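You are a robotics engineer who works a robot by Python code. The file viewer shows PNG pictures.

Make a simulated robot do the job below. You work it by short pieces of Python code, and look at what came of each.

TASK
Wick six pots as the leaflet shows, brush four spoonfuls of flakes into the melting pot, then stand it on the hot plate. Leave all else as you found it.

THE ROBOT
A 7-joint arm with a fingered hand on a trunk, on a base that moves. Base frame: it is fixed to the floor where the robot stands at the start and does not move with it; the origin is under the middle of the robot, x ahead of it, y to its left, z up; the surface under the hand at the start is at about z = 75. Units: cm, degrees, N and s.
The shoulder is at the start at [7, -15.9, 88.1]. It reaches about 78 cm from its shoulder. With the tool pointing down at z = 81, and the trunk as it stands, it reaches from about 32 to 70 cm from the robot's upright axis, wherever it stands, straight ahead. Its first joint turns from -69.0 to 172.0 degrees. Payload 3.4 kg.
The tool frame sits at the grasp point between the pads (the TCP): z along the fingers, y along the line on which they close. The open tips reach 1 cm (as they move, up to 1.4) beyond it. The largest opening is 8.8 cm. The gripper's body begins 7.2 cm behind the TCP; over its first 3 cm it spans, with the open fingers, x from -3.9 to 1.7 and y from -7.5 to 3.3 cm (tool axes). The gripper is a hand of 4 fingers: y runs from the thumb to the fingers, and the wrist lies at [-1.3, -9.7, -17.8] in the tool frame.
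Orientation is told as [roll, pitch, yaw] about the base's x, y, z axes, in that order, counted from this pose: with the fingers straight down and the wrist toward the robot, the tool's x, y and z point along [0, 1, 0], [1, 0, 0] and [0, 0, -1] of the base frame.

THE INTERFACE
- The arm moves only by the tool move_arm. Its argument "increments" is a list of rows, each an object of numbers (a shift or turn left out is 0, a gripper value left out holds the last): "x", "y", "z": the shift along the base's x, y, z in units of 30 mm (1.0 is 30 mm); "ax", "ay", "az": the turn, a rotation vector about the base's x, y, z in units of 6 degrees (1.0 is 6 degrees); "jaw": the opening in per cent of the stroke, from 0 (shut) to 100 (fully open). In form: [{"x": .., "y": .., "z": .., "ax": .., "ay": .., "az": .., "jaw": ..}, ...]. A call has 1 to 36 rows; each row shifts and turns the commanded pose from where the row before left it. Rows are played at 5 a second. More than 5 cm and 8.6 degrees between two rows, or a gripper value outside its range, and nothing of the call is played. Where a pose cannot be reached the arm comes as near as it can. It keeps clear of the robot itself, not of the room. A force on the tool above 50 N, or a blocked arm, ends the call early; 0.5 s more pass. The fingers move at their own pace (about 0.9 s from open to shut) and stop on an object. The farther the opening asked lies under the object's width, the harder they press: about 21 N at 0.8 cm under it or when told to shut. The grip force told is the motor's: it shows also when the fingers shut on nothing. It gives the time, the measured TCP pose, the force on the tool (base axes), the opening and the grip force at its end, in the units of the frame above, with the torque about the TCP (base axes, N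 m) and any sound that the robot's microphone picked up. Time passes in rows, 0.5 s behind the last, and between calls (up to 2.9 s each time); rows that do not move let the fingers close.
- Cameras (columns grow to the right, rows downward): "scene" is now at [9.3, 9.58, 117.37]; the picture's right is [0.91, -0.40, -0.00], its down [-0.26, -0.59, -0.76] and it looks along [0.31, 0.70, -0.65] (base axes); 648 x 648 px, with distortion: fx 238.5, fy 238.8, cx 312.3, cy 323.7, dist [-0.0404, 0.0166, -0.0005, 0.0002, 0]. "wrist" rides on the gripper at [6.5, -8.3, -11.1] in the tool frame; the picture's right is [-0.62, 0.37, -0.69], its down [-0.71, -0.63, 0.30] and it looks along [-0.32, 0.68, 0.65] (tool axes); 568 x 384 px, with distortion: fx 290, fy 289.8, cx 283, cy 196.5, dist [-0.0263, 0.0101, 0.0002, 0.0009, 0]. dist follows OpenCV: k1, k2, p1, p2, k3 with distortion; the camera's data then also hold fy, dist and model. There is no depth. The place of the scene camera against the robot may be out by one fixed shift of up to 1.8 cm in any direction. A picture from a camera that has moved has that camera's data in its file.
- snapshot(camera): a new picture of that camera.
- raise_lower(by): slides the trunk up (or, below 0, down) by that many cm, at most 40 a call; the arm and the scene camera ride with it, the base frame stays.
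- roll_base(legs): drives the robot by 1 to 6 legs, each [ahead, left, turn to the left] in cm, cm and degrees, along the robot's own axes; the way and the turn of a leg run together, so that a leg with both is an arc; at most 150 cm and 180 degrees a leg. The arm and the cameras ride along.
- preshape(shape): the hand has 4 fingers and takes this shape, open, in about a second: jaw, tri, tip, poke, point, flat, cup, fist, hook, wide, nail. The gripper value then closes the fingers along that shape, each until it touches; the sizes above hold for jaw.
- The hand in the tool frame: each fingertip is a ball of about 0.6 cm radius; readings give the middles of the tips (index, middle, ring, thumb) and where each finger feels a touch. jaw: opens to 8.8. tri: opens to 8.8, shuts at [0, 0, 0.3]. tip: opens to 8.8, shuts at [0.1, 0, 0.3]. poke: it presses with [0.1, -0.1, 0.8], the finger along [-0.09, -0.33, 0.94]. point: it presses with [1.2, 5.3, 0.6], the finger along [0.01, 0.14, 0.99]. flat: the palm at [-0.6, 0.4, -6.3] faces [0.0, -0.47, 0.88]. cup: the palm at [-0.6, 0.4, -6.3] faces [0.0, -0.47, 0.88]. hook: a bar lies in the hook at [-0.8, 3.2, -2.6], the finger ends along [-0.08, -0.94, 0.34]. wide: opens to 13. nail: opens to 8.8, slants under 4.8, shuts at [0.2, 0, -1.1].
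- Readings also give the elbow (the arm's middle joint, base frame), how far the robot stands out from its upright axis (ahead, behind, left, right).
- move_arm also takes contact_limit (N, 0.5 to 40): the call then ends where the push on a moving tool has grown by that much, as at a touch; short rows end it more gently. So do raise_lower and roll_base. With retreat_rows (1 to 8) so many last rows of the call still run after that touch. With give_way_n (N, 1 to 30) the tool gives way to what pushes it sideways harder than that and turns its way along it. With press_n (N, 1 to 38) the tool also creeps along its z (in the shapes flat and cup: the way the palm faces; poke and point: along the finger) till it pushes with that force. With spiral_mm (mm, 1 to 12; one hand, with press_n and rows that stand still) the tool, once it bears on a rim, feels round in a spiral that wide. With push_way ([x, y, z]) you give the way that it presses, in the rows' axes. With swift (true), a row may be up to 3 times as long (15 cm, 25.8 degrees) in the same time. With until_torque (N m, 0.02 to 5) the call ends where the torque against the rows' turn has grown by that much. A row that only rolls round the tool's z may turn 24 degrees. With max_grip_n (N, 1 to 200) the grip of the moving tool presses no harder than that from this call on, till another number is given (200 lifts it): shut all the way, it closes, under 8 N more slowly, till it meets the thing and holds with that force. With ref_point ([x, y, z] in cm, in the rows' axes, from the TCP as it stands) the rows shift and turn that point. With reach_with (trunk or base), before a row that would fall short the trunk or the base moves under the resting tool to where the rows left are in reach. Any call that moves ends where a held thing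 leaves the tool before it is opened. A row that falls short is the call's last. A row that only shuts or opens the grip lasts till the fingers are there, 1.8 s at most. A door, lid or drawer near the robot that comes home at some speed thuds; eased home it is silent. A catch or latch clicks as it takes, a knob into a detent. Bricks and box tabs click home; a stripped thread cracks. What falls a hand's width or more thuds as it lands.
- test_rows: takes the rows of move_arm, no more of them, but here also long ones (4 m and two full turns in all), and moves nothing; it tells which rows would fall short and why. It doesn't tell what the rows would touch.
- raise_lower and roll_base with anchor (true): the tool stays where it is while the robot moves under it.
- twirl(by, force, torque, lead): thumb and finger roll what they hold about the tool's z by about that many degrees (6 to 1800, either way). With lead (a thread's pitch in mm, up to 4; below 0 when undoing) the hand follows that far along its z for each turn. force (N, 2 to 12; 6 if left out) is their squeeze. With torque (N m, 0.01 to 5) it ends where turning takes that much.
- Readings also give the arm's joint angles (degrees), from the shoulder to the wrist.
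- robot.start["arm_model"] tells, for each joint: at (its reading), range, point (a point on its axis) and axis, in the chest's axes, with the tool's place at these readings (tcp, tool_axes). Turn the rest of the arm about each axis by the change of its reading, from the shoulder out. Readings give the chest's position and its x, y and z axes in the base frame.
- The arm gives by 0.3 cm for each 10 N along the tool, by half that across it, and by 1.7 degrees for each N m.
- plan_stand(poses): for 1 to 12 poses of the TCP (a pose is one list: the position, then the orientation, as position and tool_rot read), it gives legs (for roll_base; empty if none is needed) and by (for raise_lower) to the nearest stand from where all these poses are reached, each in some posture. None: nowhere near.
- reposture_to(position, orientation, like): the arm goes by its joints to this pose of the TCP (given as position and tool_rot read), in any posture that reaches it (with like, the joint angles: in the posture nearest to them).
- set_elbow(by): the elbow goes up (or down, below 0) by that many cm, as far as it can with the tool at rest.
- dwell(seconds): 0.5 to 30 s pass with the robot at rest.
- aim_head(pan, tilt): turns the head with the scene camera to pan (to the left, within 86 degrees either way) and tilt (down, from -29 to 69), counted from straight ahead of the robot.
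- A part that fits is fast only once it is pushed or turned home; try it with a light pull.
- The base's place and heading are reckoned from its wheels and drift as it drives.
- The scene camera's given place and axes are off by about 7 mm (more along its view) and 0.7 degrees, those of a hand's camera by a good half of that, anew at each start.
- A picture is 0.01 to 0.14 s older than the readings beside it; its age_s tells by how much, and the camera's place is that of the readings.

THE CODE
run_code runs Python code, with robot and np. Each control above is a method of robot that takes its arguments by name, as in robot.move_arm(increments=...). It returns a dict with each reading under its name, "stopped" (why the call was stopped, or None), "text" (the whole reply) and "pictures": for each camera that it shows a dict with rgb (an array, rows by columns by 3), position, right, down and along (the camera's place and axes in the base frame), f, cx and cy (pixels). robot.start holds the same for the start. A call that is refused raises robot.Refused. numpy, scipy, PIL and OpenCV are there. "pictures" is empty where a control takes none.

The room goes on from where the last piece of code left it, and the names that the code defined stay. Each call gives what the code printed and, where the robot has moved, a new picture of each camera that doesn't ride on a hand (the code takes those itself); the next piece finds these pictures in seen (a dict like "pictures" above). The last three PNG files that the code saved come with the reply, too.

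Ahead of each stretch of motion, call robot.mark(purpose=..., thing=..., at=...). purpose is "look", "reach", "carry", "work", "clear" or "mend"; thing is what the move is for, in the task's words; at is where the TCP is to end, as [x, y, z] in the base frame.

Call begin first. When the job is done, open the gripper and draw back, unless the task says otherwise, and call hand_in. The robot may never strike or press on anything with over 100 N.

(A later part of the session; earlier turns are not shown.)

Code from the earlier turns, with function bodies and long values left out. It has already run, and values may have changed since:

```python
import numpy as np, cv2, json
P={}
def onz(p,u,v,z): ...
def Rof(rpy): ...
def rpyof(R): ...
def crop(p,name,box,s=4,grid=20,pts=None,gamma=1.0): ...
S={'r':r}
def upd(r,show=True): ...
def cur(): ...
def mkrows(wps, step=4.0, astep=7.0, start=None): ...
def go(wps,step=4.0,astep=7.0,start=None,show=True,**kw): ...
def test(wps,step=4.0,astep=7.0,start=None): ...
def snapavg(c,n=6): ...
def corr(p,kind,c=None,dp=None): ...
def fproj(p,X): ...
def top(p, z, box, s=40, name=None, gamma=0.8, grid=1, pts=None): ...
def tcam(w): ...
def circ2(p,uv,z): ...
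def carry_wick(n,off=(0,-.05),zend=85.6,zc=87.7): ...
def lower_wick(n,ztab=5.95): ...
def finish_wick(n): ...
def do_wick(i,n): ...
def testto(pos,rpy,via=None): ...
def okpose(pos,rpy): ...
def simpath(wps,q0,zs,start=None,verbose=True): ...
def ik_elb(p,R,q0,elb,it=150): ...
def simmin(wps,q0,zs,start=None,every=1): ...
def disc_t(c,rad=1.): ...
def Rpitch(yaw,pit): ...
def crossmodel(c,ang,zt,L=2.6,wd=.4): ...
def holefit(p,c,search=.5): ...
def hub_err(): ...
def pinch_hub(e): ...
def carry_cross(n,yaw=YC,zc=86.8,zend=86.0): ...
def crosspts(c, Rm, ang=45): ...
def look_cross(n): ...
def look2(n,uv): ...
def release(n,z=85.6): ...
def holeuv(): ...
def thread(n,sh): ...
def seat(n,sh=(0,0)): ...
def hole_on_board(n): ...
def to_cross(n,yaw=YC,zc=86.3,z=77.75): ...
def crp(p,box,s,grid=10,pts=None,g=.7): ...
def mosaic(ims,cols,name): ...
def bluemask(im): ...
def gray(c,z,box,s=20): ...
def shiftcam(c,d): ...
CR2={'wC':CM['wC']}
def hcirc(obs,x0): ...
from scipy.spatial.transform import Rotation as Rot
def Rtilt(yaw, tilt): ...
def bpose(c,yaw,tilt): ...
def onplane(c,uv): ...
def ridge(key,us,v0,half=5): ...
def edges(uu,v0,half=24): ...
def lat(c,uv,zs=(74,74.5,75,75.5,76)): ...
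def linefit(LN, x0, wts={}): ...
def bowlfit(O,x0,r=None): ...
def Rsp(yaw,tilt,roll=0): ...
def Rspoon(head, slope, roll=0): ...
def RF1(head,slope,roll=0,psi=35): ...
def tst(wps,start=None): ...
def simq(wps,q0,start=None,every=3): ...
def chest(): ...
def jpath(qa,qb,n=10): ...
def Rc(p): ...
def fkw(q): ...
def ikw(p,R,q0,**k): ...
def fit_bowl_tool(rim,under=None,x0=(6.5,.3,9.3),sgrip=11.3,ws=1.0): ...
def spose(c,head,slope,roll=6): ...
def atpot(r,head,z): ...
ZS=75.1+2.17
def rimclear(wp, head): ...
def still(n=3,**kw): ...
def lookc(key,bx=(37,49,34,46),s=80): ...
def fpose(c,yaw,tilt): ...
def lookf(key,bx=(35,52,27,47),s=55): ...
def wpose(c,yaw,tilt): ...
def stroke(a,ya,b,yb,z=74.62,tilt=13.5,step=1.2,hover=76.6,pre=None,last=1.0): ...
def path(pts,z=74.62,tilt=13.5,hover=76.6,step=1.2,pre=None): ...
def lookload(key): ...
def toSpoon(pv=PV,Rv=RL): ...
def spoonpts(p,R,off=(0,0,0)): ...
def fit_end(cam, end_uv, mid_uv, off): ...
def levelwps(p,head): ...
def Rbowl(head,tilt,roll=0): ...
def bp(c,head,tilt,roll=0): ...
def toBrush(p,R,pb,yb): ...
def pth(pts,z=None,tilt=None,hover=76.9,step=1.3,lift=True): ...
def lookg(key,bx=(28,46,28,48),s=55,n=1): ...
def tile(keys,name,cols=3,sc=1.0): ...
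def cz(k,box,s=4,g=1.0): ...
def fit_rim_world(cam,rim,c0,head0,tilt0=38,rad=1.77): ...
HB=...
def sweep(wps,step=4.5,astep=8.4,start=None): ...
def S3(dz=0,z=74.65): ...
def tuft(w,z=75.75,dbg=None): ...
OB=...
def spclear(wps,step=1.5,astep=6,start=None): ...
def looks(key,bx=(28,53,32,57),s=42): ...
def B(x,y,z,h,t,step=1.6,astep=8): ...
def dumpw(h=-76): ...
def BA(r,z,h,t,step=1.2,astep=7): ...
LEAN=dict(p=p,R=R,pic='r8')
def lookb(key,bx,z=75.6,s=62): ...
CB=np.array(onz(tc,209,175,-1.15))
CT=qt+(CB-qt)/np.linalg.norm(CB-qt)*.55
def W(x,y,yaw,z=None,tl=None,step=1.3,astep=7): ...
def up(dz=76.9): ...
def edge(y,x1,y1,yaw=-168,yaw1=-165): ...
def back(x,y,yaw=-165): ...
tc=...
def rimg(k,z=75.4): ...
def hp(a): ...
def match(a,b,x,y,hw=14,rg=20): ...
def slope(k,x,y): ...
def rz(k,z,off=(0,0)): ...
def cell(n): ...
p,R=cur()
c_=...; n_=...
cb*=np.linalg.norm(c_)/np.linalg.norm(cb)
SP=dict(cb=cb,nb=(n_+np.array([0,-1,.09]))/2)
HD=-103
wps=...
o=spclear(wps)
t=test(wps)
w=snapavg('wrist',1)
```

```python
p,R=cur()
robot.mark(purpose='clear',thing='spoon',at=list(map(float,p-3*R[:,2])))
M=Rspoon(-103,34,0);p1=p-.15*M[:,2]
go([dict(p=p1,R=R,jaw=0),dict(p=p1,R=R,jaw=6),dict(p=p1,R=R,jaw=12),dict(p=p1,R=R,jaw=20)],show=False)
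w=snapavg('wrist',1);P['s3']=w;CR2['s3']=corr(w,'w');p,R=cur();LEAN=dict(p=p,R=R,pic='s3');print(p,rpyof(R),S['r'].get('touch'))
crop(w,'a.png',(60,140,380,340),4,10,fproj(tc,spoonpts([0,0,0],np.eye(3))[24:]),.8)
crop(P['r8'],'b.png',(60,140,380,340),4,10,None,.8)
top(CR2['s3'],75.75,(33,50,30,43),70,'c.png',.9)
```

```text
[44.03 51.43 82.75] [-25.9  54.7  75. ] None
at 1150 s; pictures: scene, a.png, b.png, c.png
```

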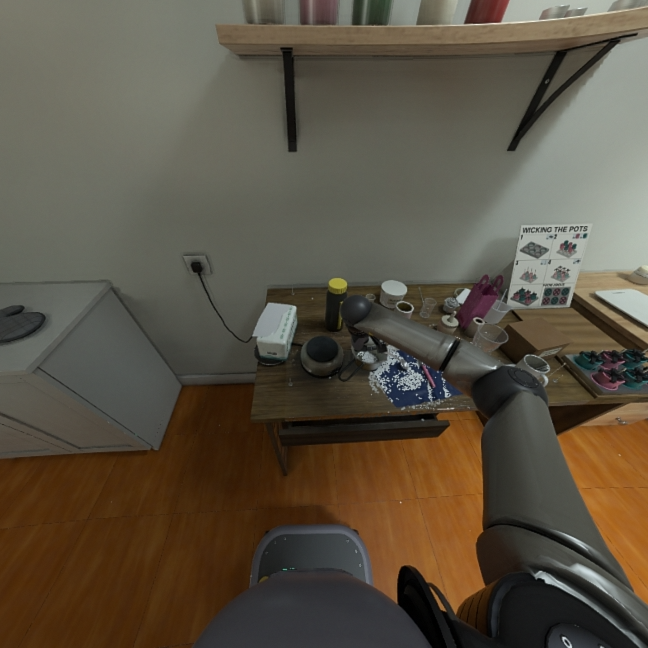

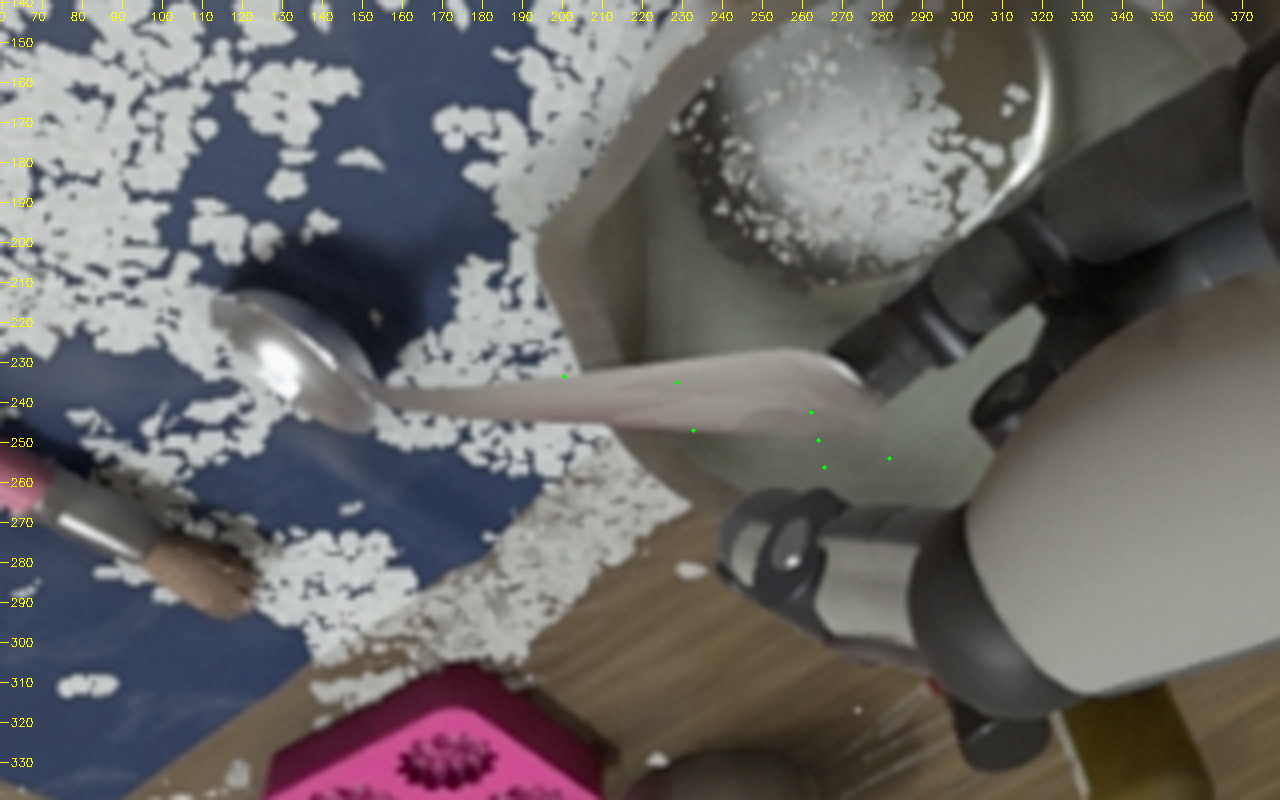

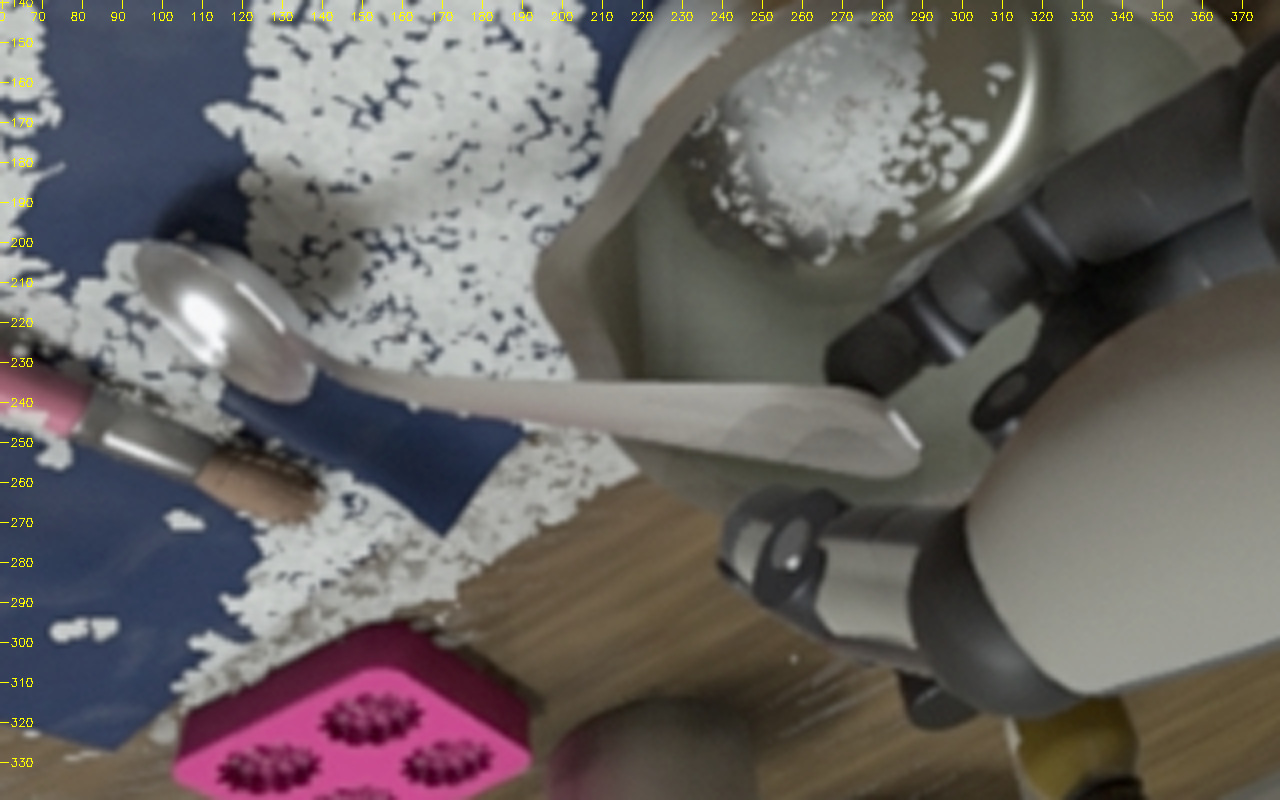

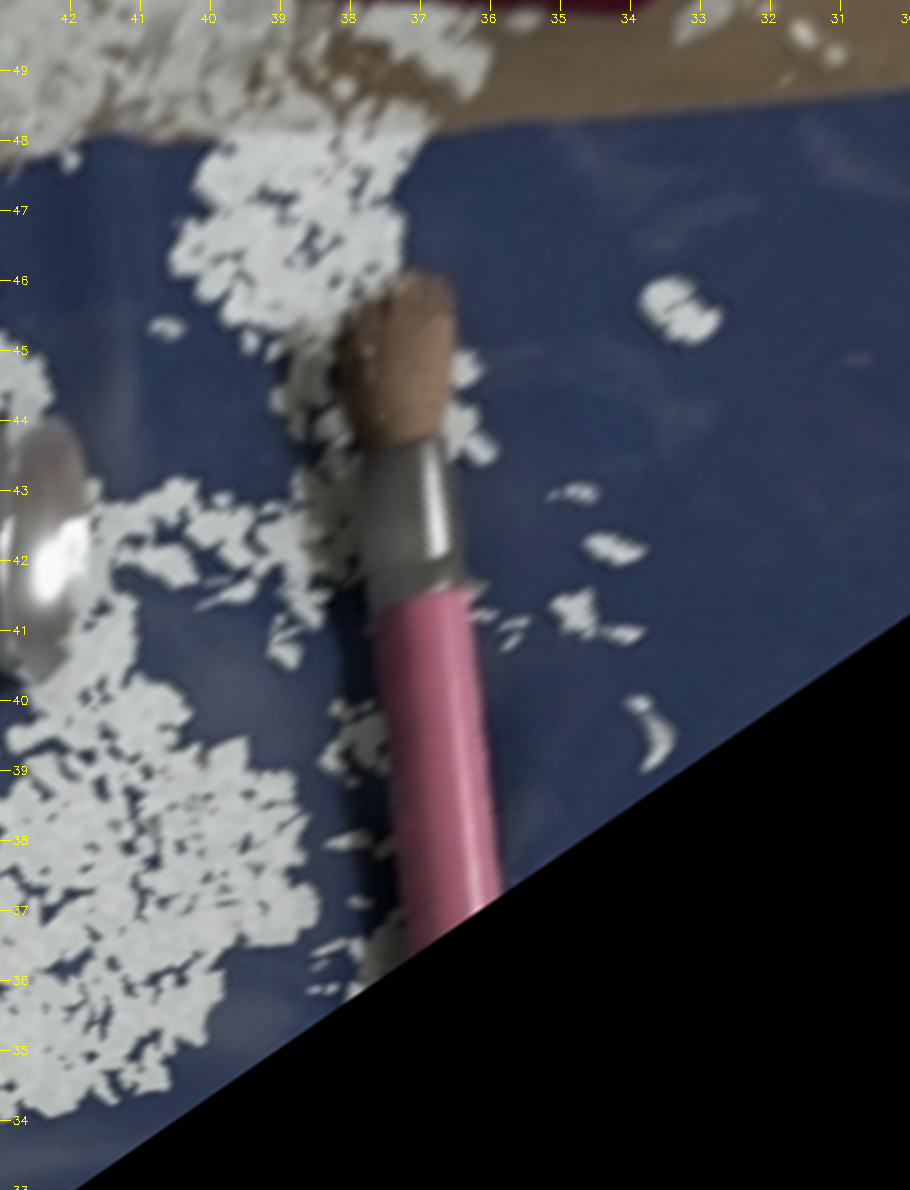

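```python
p,R=cur()
wps,ang=toBrush(p,R,(39.05,36.68),-84);print(ang)
wps[3]['p']=[35,48,88.5];wps[4]['p']=[38,38,85];wps[5]['p']=[39.05,36.68,81]
X=sweep(wps);seg=np.linspace([41.8,43.5,77.4],[44.2,52.5,83.6],20)
dm=[np.min(np.linalg.norm(x[:,None]-seg[None],axis=2)) for x in X];print(np.round(dm,1));print(np.round(X[:,:,2].min(1),1))
t=test(wps,4.5,8.4)
if 'every row' in t['text'] and min(dm[4:])>2.5:
    robot.mark(purpose='reach',thing='brush',at=[39.05,36.68,74.8])
    go(wps,4.5,8.4,show=False)
    upd(robot.preshape(shape='nail'),False)
    Rq=Rof([0,0,-84])
    go([dict(p=[39.05,36.68,80.3],R=Rq,jaw=17),dict(p=[39.05,36.68,77.2],R=Rq,jaw=17,step=1.1)])
    lookb('s4',(32,50,29,45),75.7,60)
```

```text
186.47952297663198
[1.5 1.6 1.7 2.2 3.3 5.3 5.4 5.7 6.2 6.7 7.4 8.  8.4 8.8 9.1 9.5 9.9 9.6 9.4 9.1 9.  8.9 8.8 8.8 8.9 8.  7.2 6.7]
[81.3 81.7 82.4 83.1 85.3 87.6 87.6 87.6 87.6 87.5 87.5 87.4 87.4 87.4 87.4 87.3 87.3 87.  86.6 86.3 85.9 85.5 85.2 84.8 84.4 83.1 81.8 80.5]
28 every row is in reach
fingertips at the last pose, as now bent (base frame): [[39.3, 35.2, 80.7], [38.4, 36.8, 85.1], [37.0, 37.0, 85.7], [39.0, 38.2, 80.8]]
stopped: None | t=1158.5 position=[39.02, 36.63, 77.02] tool_rot=[0.0, 0.2, -83.8] wrist_force=[-0.8, 0.5, -0.2] torque=[0.02, -0.01, 0.02] gripper_width=2.08 finger_force=3.1
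    joint angles: [94.5, 53.5, 61.0, 87.5, 60.9, 83.6, -55.6]
    elbow: [12.52, 34.52, 107.21]
    joints allow a turn about the tool's z of: [80.0, -90.0]
[39.34 35.32 78.15] [39.14 38.3  78.14]
at 1159 s; pictures: scene, a.png, b.png
```

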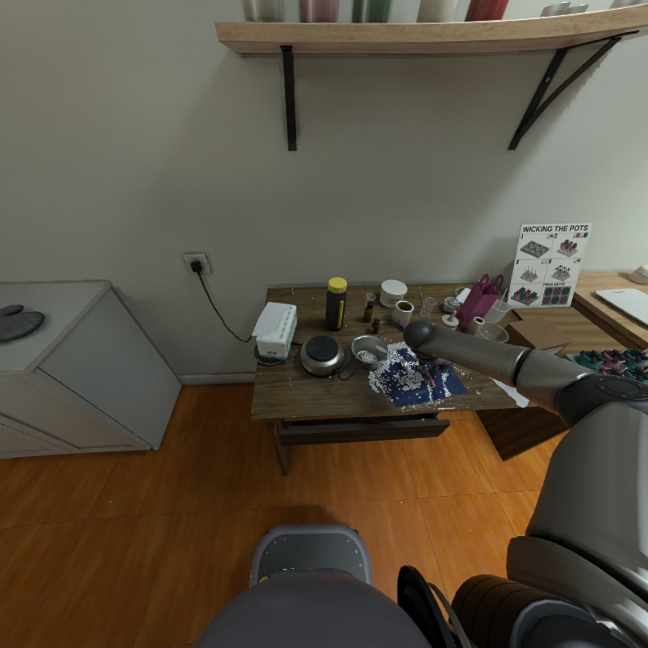

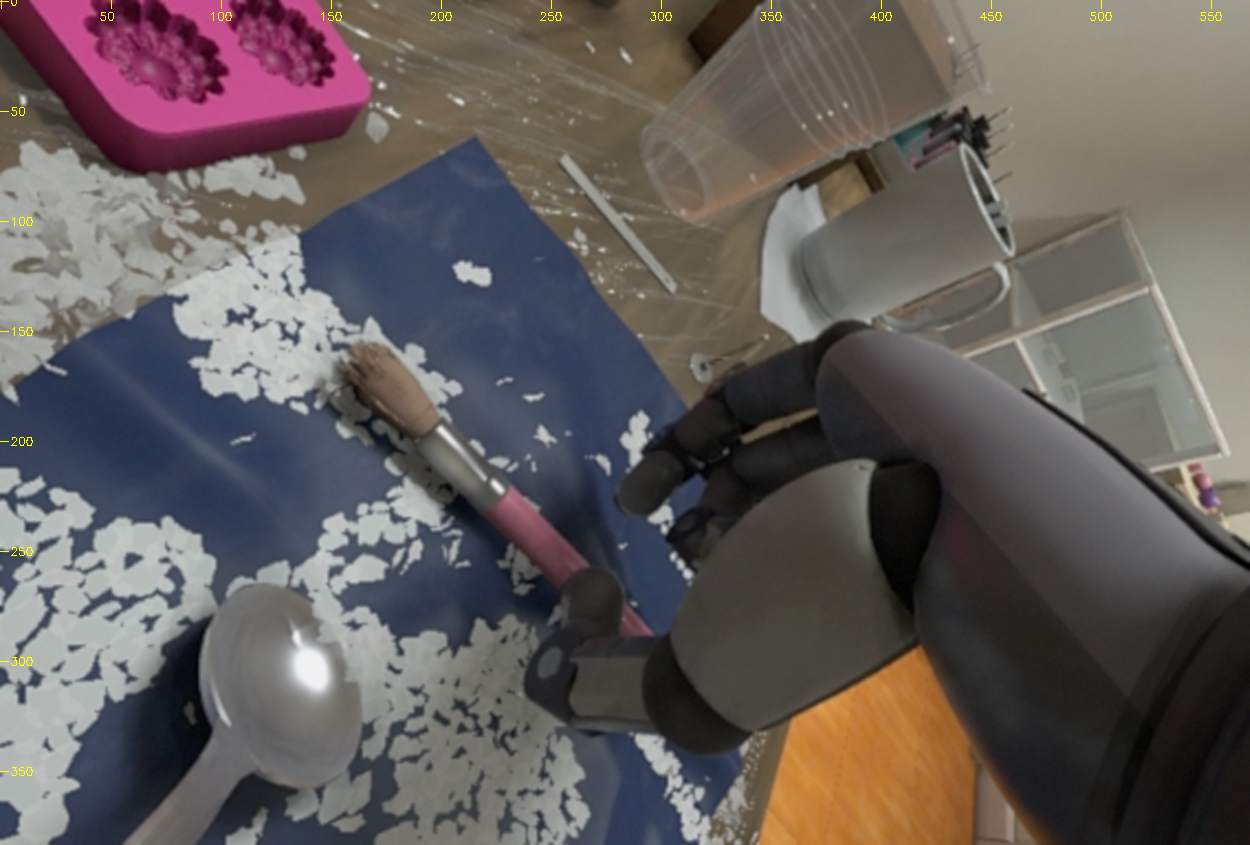

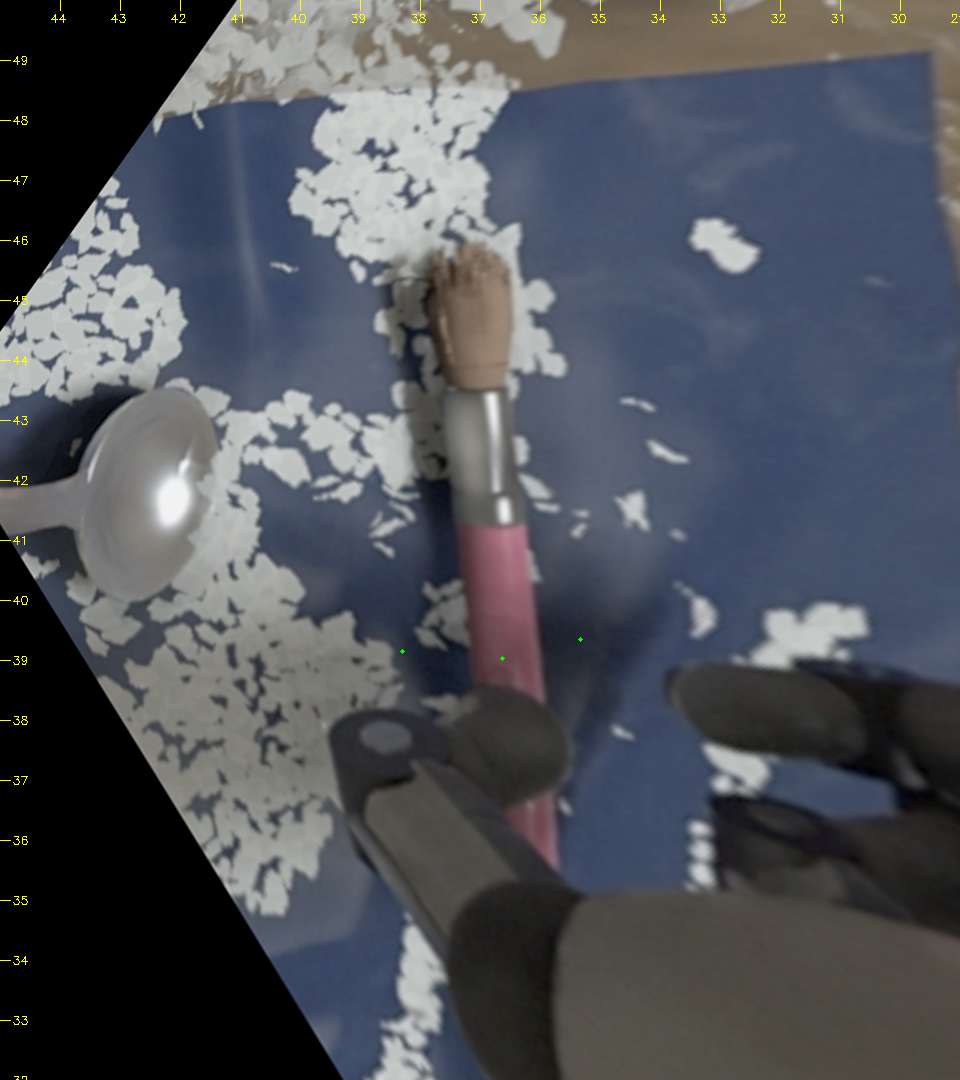

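```python
Rq=Rof([0,0,-84]);gx,gy=38.8,36.46
go([dict(p=[gx,gy,76.2],R=Rq,jaw=17,step=1.0),dict(p=[gx,gy,74.85],R=Rq,jaw=17,step=.6)],show=False)
print(S['r']['position'],S['r']['wrist_force'],S['r'].get('touch'))
r=upd(robot.move_arm(increments=[dict(x=0)]*3,press_n=2.5),False);print(r['position'],r['wrist_force'],r.get('touch'))
r=upd(robot.move_arm(increments=[dict(jaw=0)],max_grip_n=6),False);print(r['position'],r['wrist_force'],r.get('touch'),r['gripper_width'])
p,R=cur()
robot.mark(purpose='carry',thing='brush',at=[41,32,77])
go([dict(p=p+[0,0,1.6],R=R,step=.55)])
w=snapavg('wrist',1);P['s5']=w;CR2['s5']=corr(w,'w')
crop(w,'a.png',(0,0,420,384),3.0,20,fproj(tcam(w),np.array([CT,CB,[2.6,-.45,-1.08]])),.8)
crop(P['r11'],'b.png',(0,0,420,384),3.0,20,fproj(tcam(w),np.array([CT,CB,[2.6,-.45,-1.08]])),.8)
```

```text
[38.75, 36.5, 74.9] [-0.8, -0.4, 0.5] None
[38.75, 36.55, 74.64] [-1.2, -0.7, 0.7] None
[38.73, 36.45, 74.49] [-0.2, 0.0, 0.4] [[0.31, 0.36, -1.3], None, None, [0.17, -0.44, -1.22]] 0.69
stopped: None | t=1164.7 position=[38.82, 36.48, 76.34] tool_rot=[-0.1, -0.2, -84.2] wrist_force=[0.8, -0.2, -0.3] torque=[0.01, 0.01, 0.0] gripper_width=0.58 finger_force=6.0
    touch: [[0.35, 0.38, -1.28], -, -, [0.13, -0.52, -1.36]]
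    joint angles: [93.9, 53.1, 60.1, 87.1, 60.7, 83.0, -54.4]
    elbow: [12.51, 35.0, 107.2]
    joints allow a turn about the tool's z of: [80.0, -80.0]
at 1165 s; pictures: scene, a.png, b.png
```

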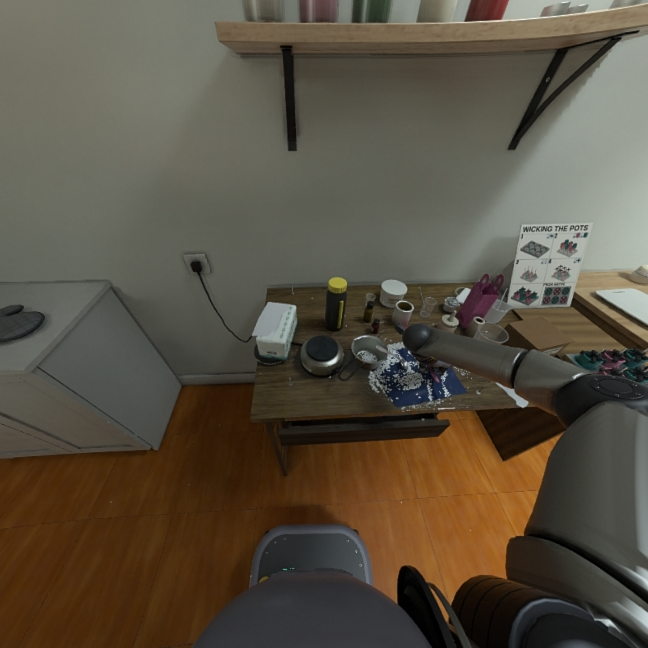

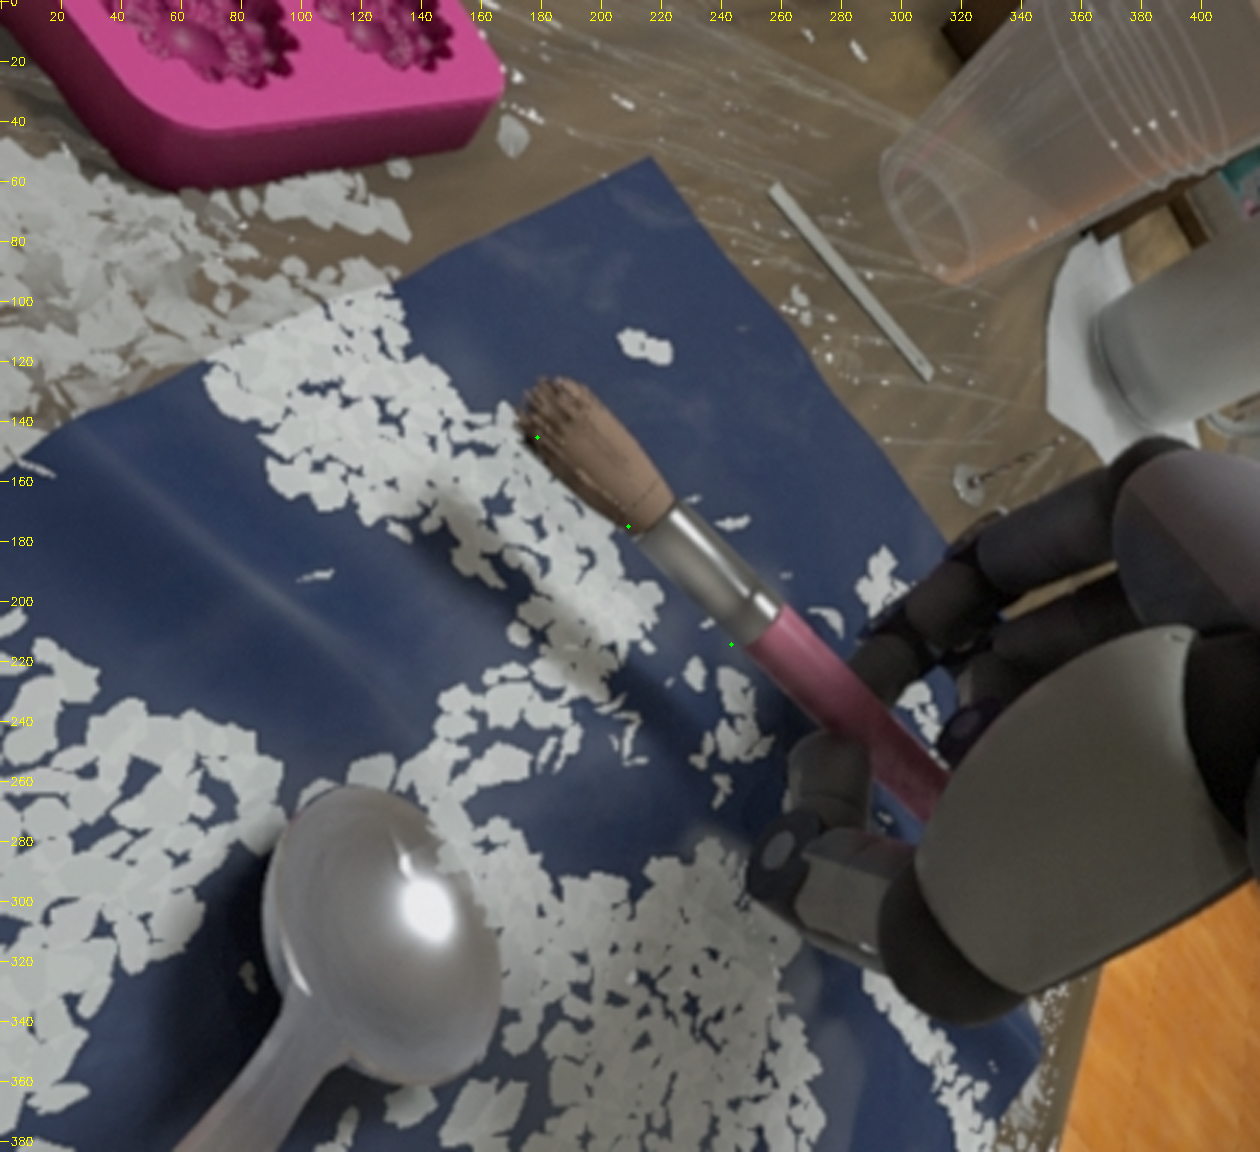

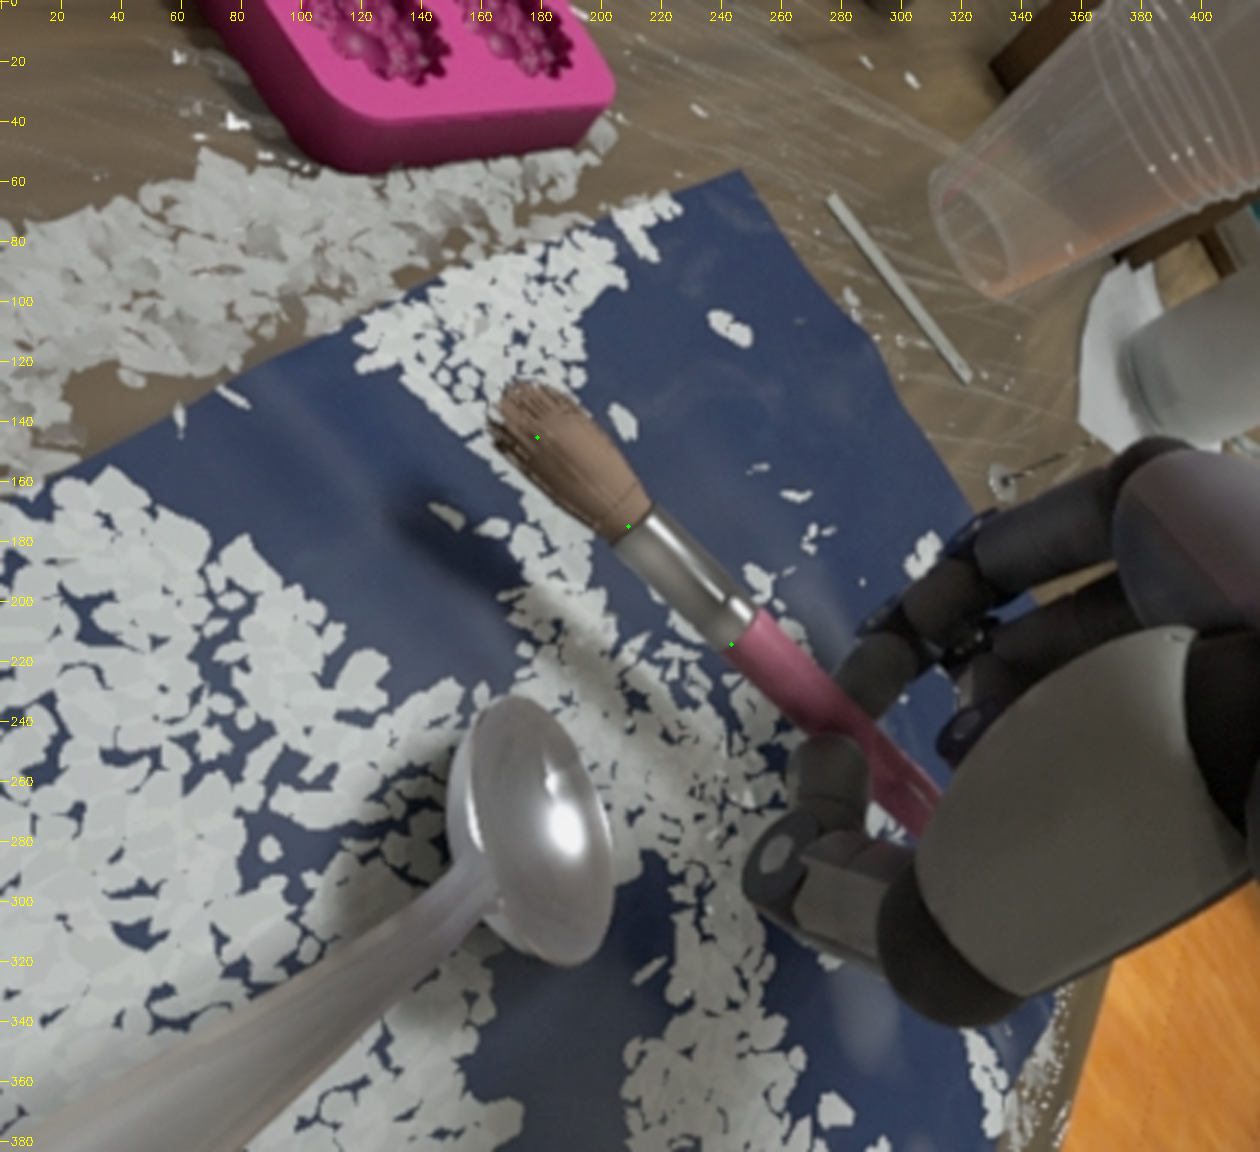

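```python
tc=tcam(P['s5'])
for uv in [(178,132),(217,172),(256,209)]: print(uv,onz(tc,uv[0],uv[1],-1.28))
CB=np.array(onz(tc,217,172,-1.28));qt=np.array(onz(tc,178,132,-1.28));CT=qt+(CB-qt)/np.linalg.norm(CB-qt)*.55
print(CB+(CT-CB)*.46)
r_=[(115,262),(103,268),(93,282),(88,300),(90,320),(98,338),(118,355),(135,361),(150,358),(163,345),(167,328),(163,308),(140,271),(128,263.5)]
x_,lip_=fit_rim_world(CR2['s5'],r_,(41.7,42.3,76.3),-103)
print(np.round(HB,1).tolist())
```

```text
(178, 132) [ 7.   -0.13 -1.28]
(217, 172) [ 4.76 -0.06 -1.28]
(256, 209) [ 2.31  0.14 -1.28]
[ 5.53 -0.08 -1.28]
c [41.65 42.52 75.69] head,tilt [-99.8  36.1] lip [41.41 41.1  74.65] rms 0.89
[[0.0, 1.6, 0.5], [0.0, -1.6, 0.5], [0.5, 4.3, -3.5], [-3.1, 3.0, -4.5], [0.0, -4.4, -4.0], [-3.9, 3.3, -7.2], [1.7, 3.3, -7.2], [-3.9, -7.5, -7.2], [1.7, -7.5, -7.2], [6.5, -8.3, -11.1], [-1.3, -9.7, -17.8]]
at 1165 s; pictures: none, as the robot has not moved
```

```python
CW=np.array([6.05,.2,-1.25]);ZW=74.85
SEG=np.vstack([np.linspace([41.8,43.8,77.2],[43.9,52.5,83.3],24)])
BOWL=np.array([41.7,42.7,76.2])
def bclear(wps,step=2,astep=7):
    rows=mkrows(wps,step,astep);p,R=cur();o=[]
    for row in rows:
        p=p+3*np.array([row['x'],row['y'],row['z']]);R=Rot.from_rotvec(6*np.array([row['ax'],row['ay'],row['az']]),degrees=True).as_matrix()@R
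        Hd=p+HB@R.T;Bp=p+np.linspace([-4.5,.2,-1.25],[6.4,.2,-1.25],12)@R.T
        d=lambda X,Y: np.min(np.linalg.norm(X[:,None]-Y[None],axis=2))
        o.append((d(Hd,SEG)-1.2 if SEG is not None else 9,d(Hd,OB)-.8,np.min(np.linalg.norm((Bp-BOWL)[:,:2],axis=1))-2.4,d(Bp,OB)-.7))
    o=np.array(o);print(len(rows),'hand-spoon',o[:,0].min().round(1),'hand-pot',o[:,1].min().round(1),'brush-bowl',o[:,2].min().round(1),'brush-pot',o[:,3].min().round(1));return o
def lift(x,y,yaw,dx=0,dy=0): return W(x+dx,y+dy,yaw,76.6,10,1.0)
w1=[W(38,39,-82,77.8,7,2.6),W(36.6,48,-80,77.6,9,3),W(36.6,50.0,-80,76.4,11,2),W(36.6,50.0,-80,step=.8),W(37.4,46,-78,step=1.6),W(37.8,43,-72,step=1.6),W(38.7,40.5,-58,step=1.4),lift(38.7,40.5,-58,-.3,.3)]
w2=[W(34.2,46.6,-58,77,9,3),W(33.6,47,-58,76.3,11,2),W(33.6,47,-58,step=.8),W(36.0,43.2,-54,step=1.6),W(38.0,40.4,-46,step=1.4),lift(38,40.4,-46,-.3,.3)]
w3=[W(33.2,43.8,-38,77,9,3),W(32.6,43.6,-36,76.3,11,2),W(32.6,43.6,-36,step=.8),W(37.4,40.0,-32,step=1.5),lift(37.4,40,-32,-.4,.2)]
o=bclear(w1);o=bclear(w1+w2+w3)
t=test(w1)
if 'every row' in t['text'] and o.min()>0:
    robot.mark(purpose='work',thing='brush flakes together in front of the spoon',at=list(map(float,w3[-1]['p'])))
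    go(w1,show=False);print(S['r'].get('touch'))
    t=test(w2+w3)
    if 'every row' in t['text']:
        go(w2+w3)
    lookg('s6',(28,48,30,52),48)
```

```text
21 hand-spoon 4.8 hand-pot 2.8 brush-bowl 0.8 brush-pot 3.6
49 hand-spoon 4.8 hand-pot 2.8 brush-bowl 0.8 brush-pot 3.6
21 every row is in reach
fingertips at the last pose, as now bent (base frame): [[33.9, 37.4, 77.3], [33.1, 37.9, 81.2], [31.9, 37.5, 82.0], [32.9, 38.7, 77.4]]
[[0.28, 0.36, -1.3], None, None, [0.24, -0.53, -1.46]]
28 every row is in reach
fingertips at the last pose, as now bent (base frame): [[34.3, 35.2, 77.4], [33.3, 35.4, 81.4], [32.5, 34.4, 82.2], [32.9, 36.0, 77.5]]
stopped: None | t=1176.7 position=[33.34, 35.22, 76.6] tool_rot=[-9.8, -0.2, -31.8] wrist_force=[0.0, -0.7, 0.8] torque=[0.0, 0.0, 0.0] gripper_width=0.54 finger_force=6.3
    touch: [[0.28, 0.31, -1.25], -, -, [0.23, -0.52, -1.39]]
    joint angles: [105.3, 75.3, 47.9, 111.3, 40.0, 63.1, -95.9]
    elbow: [3.03, 29.25, 107.7]
    joints allow a turn about the tool's z of: [300.0, -40.0]
CW [36.78 40.29 76.64] [[0.28, 0.31, -1.25], None, None, [0.23, -0.52, -1.39]]
at 1177 s; pictures: scene, a.png, b.png
```

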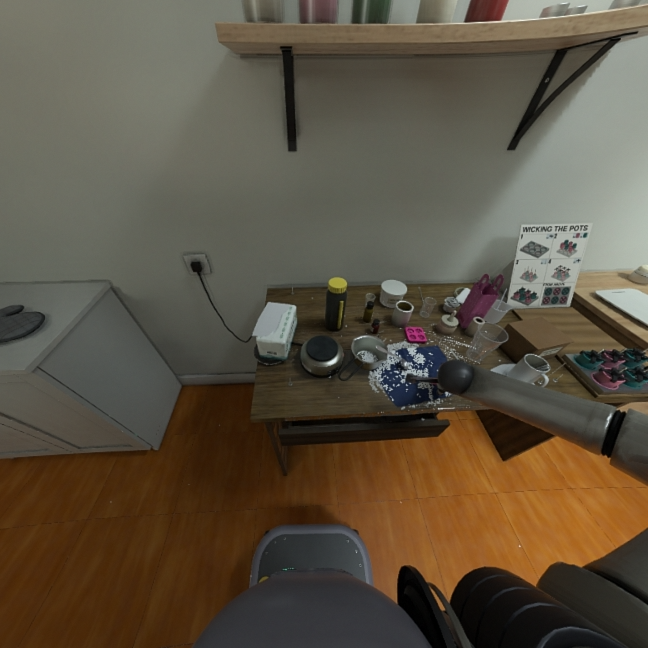

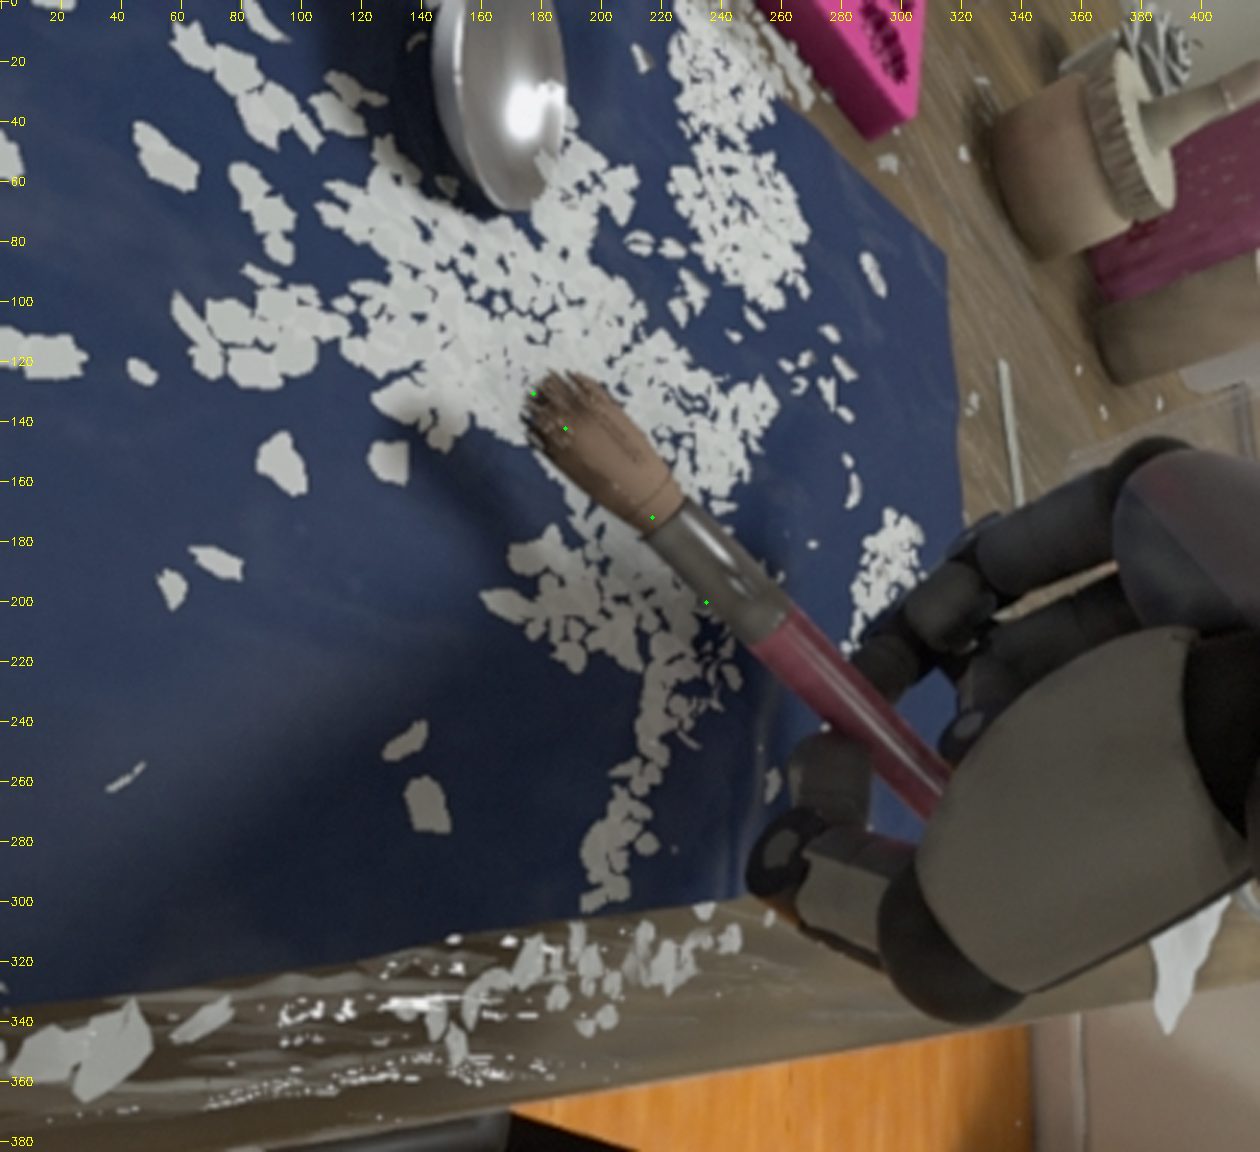

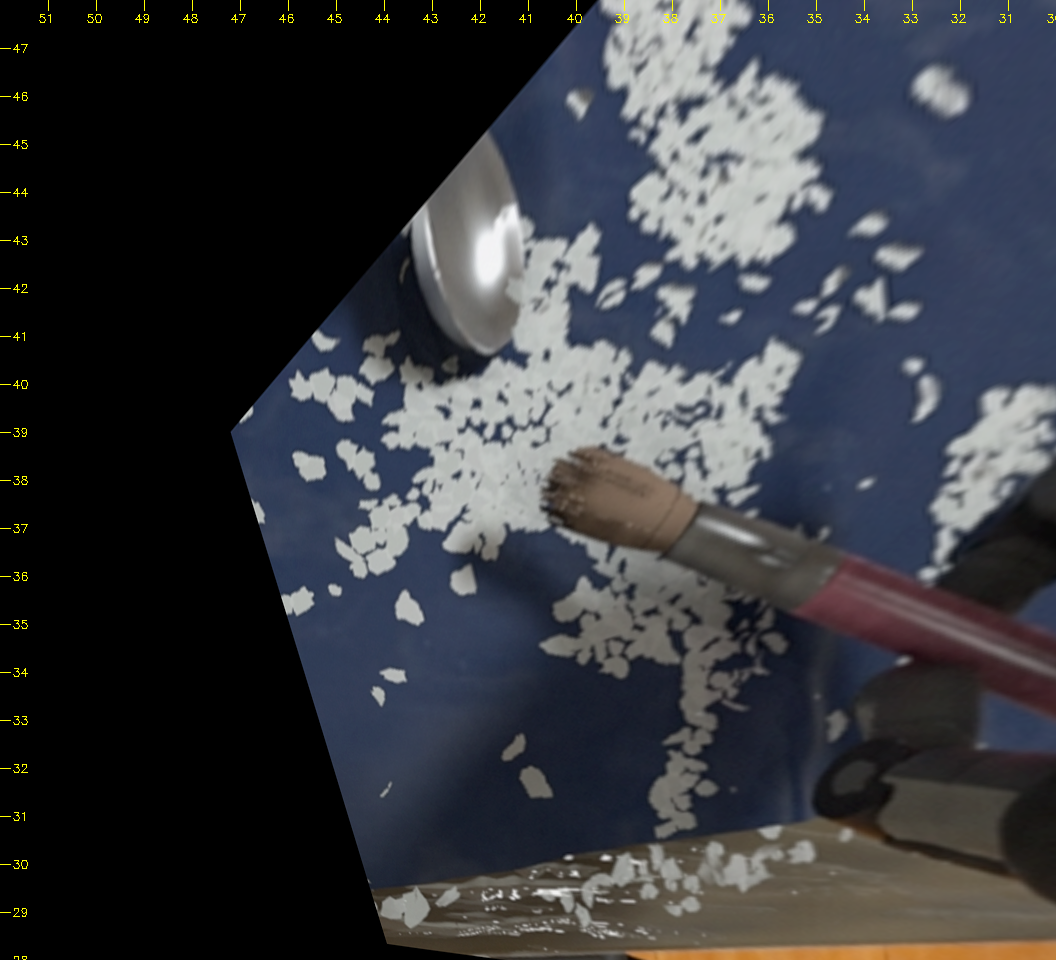

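```python
w1=[W(41,37,-33,77.8,8,3),W(48,36.3,-34,77.4,9,3),W(48.9,36.7,-34,76.4,11,2),W(48.9,36.7,-34,step=.8),W(45.2,39.0,-34,step=1.5),W(43.4,39.8,-50,step=1.1),W(42.4,40.7,-70,step=.6),lift(42.4,40.7,-68,.2,-.6)]
w2=[W(46.4,34.2,-50,77,9,3,8),W(46.9,33.7,-48,76.4,11,2),W(46.9,33.7,-48,step=.8),W(43.6,37.4,-52,step=1.5),W(42.3,39.2,-68,step=1.1),W(41.7,40.6,-86,step=.6),lift(41.7,40.6,-86,0,-.6)]
o=bclear(w1+w2)
t=test(w1)
if 'every row' in t['text'] and o[:,[0,1,3]].min()>0:
    robot.mark(purpose='work',thing='brush flakes into the spoon',at=list(map(float,w2[-1]['p'])))
    go(w1,show=False);print(S['r'].get('touch'))
    go(w2)
    lookg('s7',(33,53,28,48),52)
```

```text
45 hand-spoon 1.5 hand-pot 1.7 brush-bowl -0.3 brush-pot 8.1
23 every row is in reach
fingertips at the last pose, as now bent (base frame): [[37.6, 37.5, 77.2], [37.0, 38.2, 81.2], [35.7, 37.9, 82.0], [36.9, 38.9, 77.3]]
[[0.27, 0.29, -1.43], None, None, [0.15, -0.39, -1.37]]
stopped: None | t=1188.4 position=[35.67, 39.82, 76.29] tool_rot=[-9.9, 0.2, -85.6] wrist_force=[0.4, 0.4, -0.4] torque=[-0.02, 0.03, -0.01] gripper_width=0.0 finger_force=6.2
    joint angles: [96.9, 48.1, 56.0, 88.8, 70.2, 90.4, -54.3]
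    elbow: [14.19, 36.16, 108.03]
    joints allow a turn about the tool's z of: [80.0, -100.0]
CW [41.9  40.12 76.41] None
at 1189 s; pictures: scene, a.png, b.png
```

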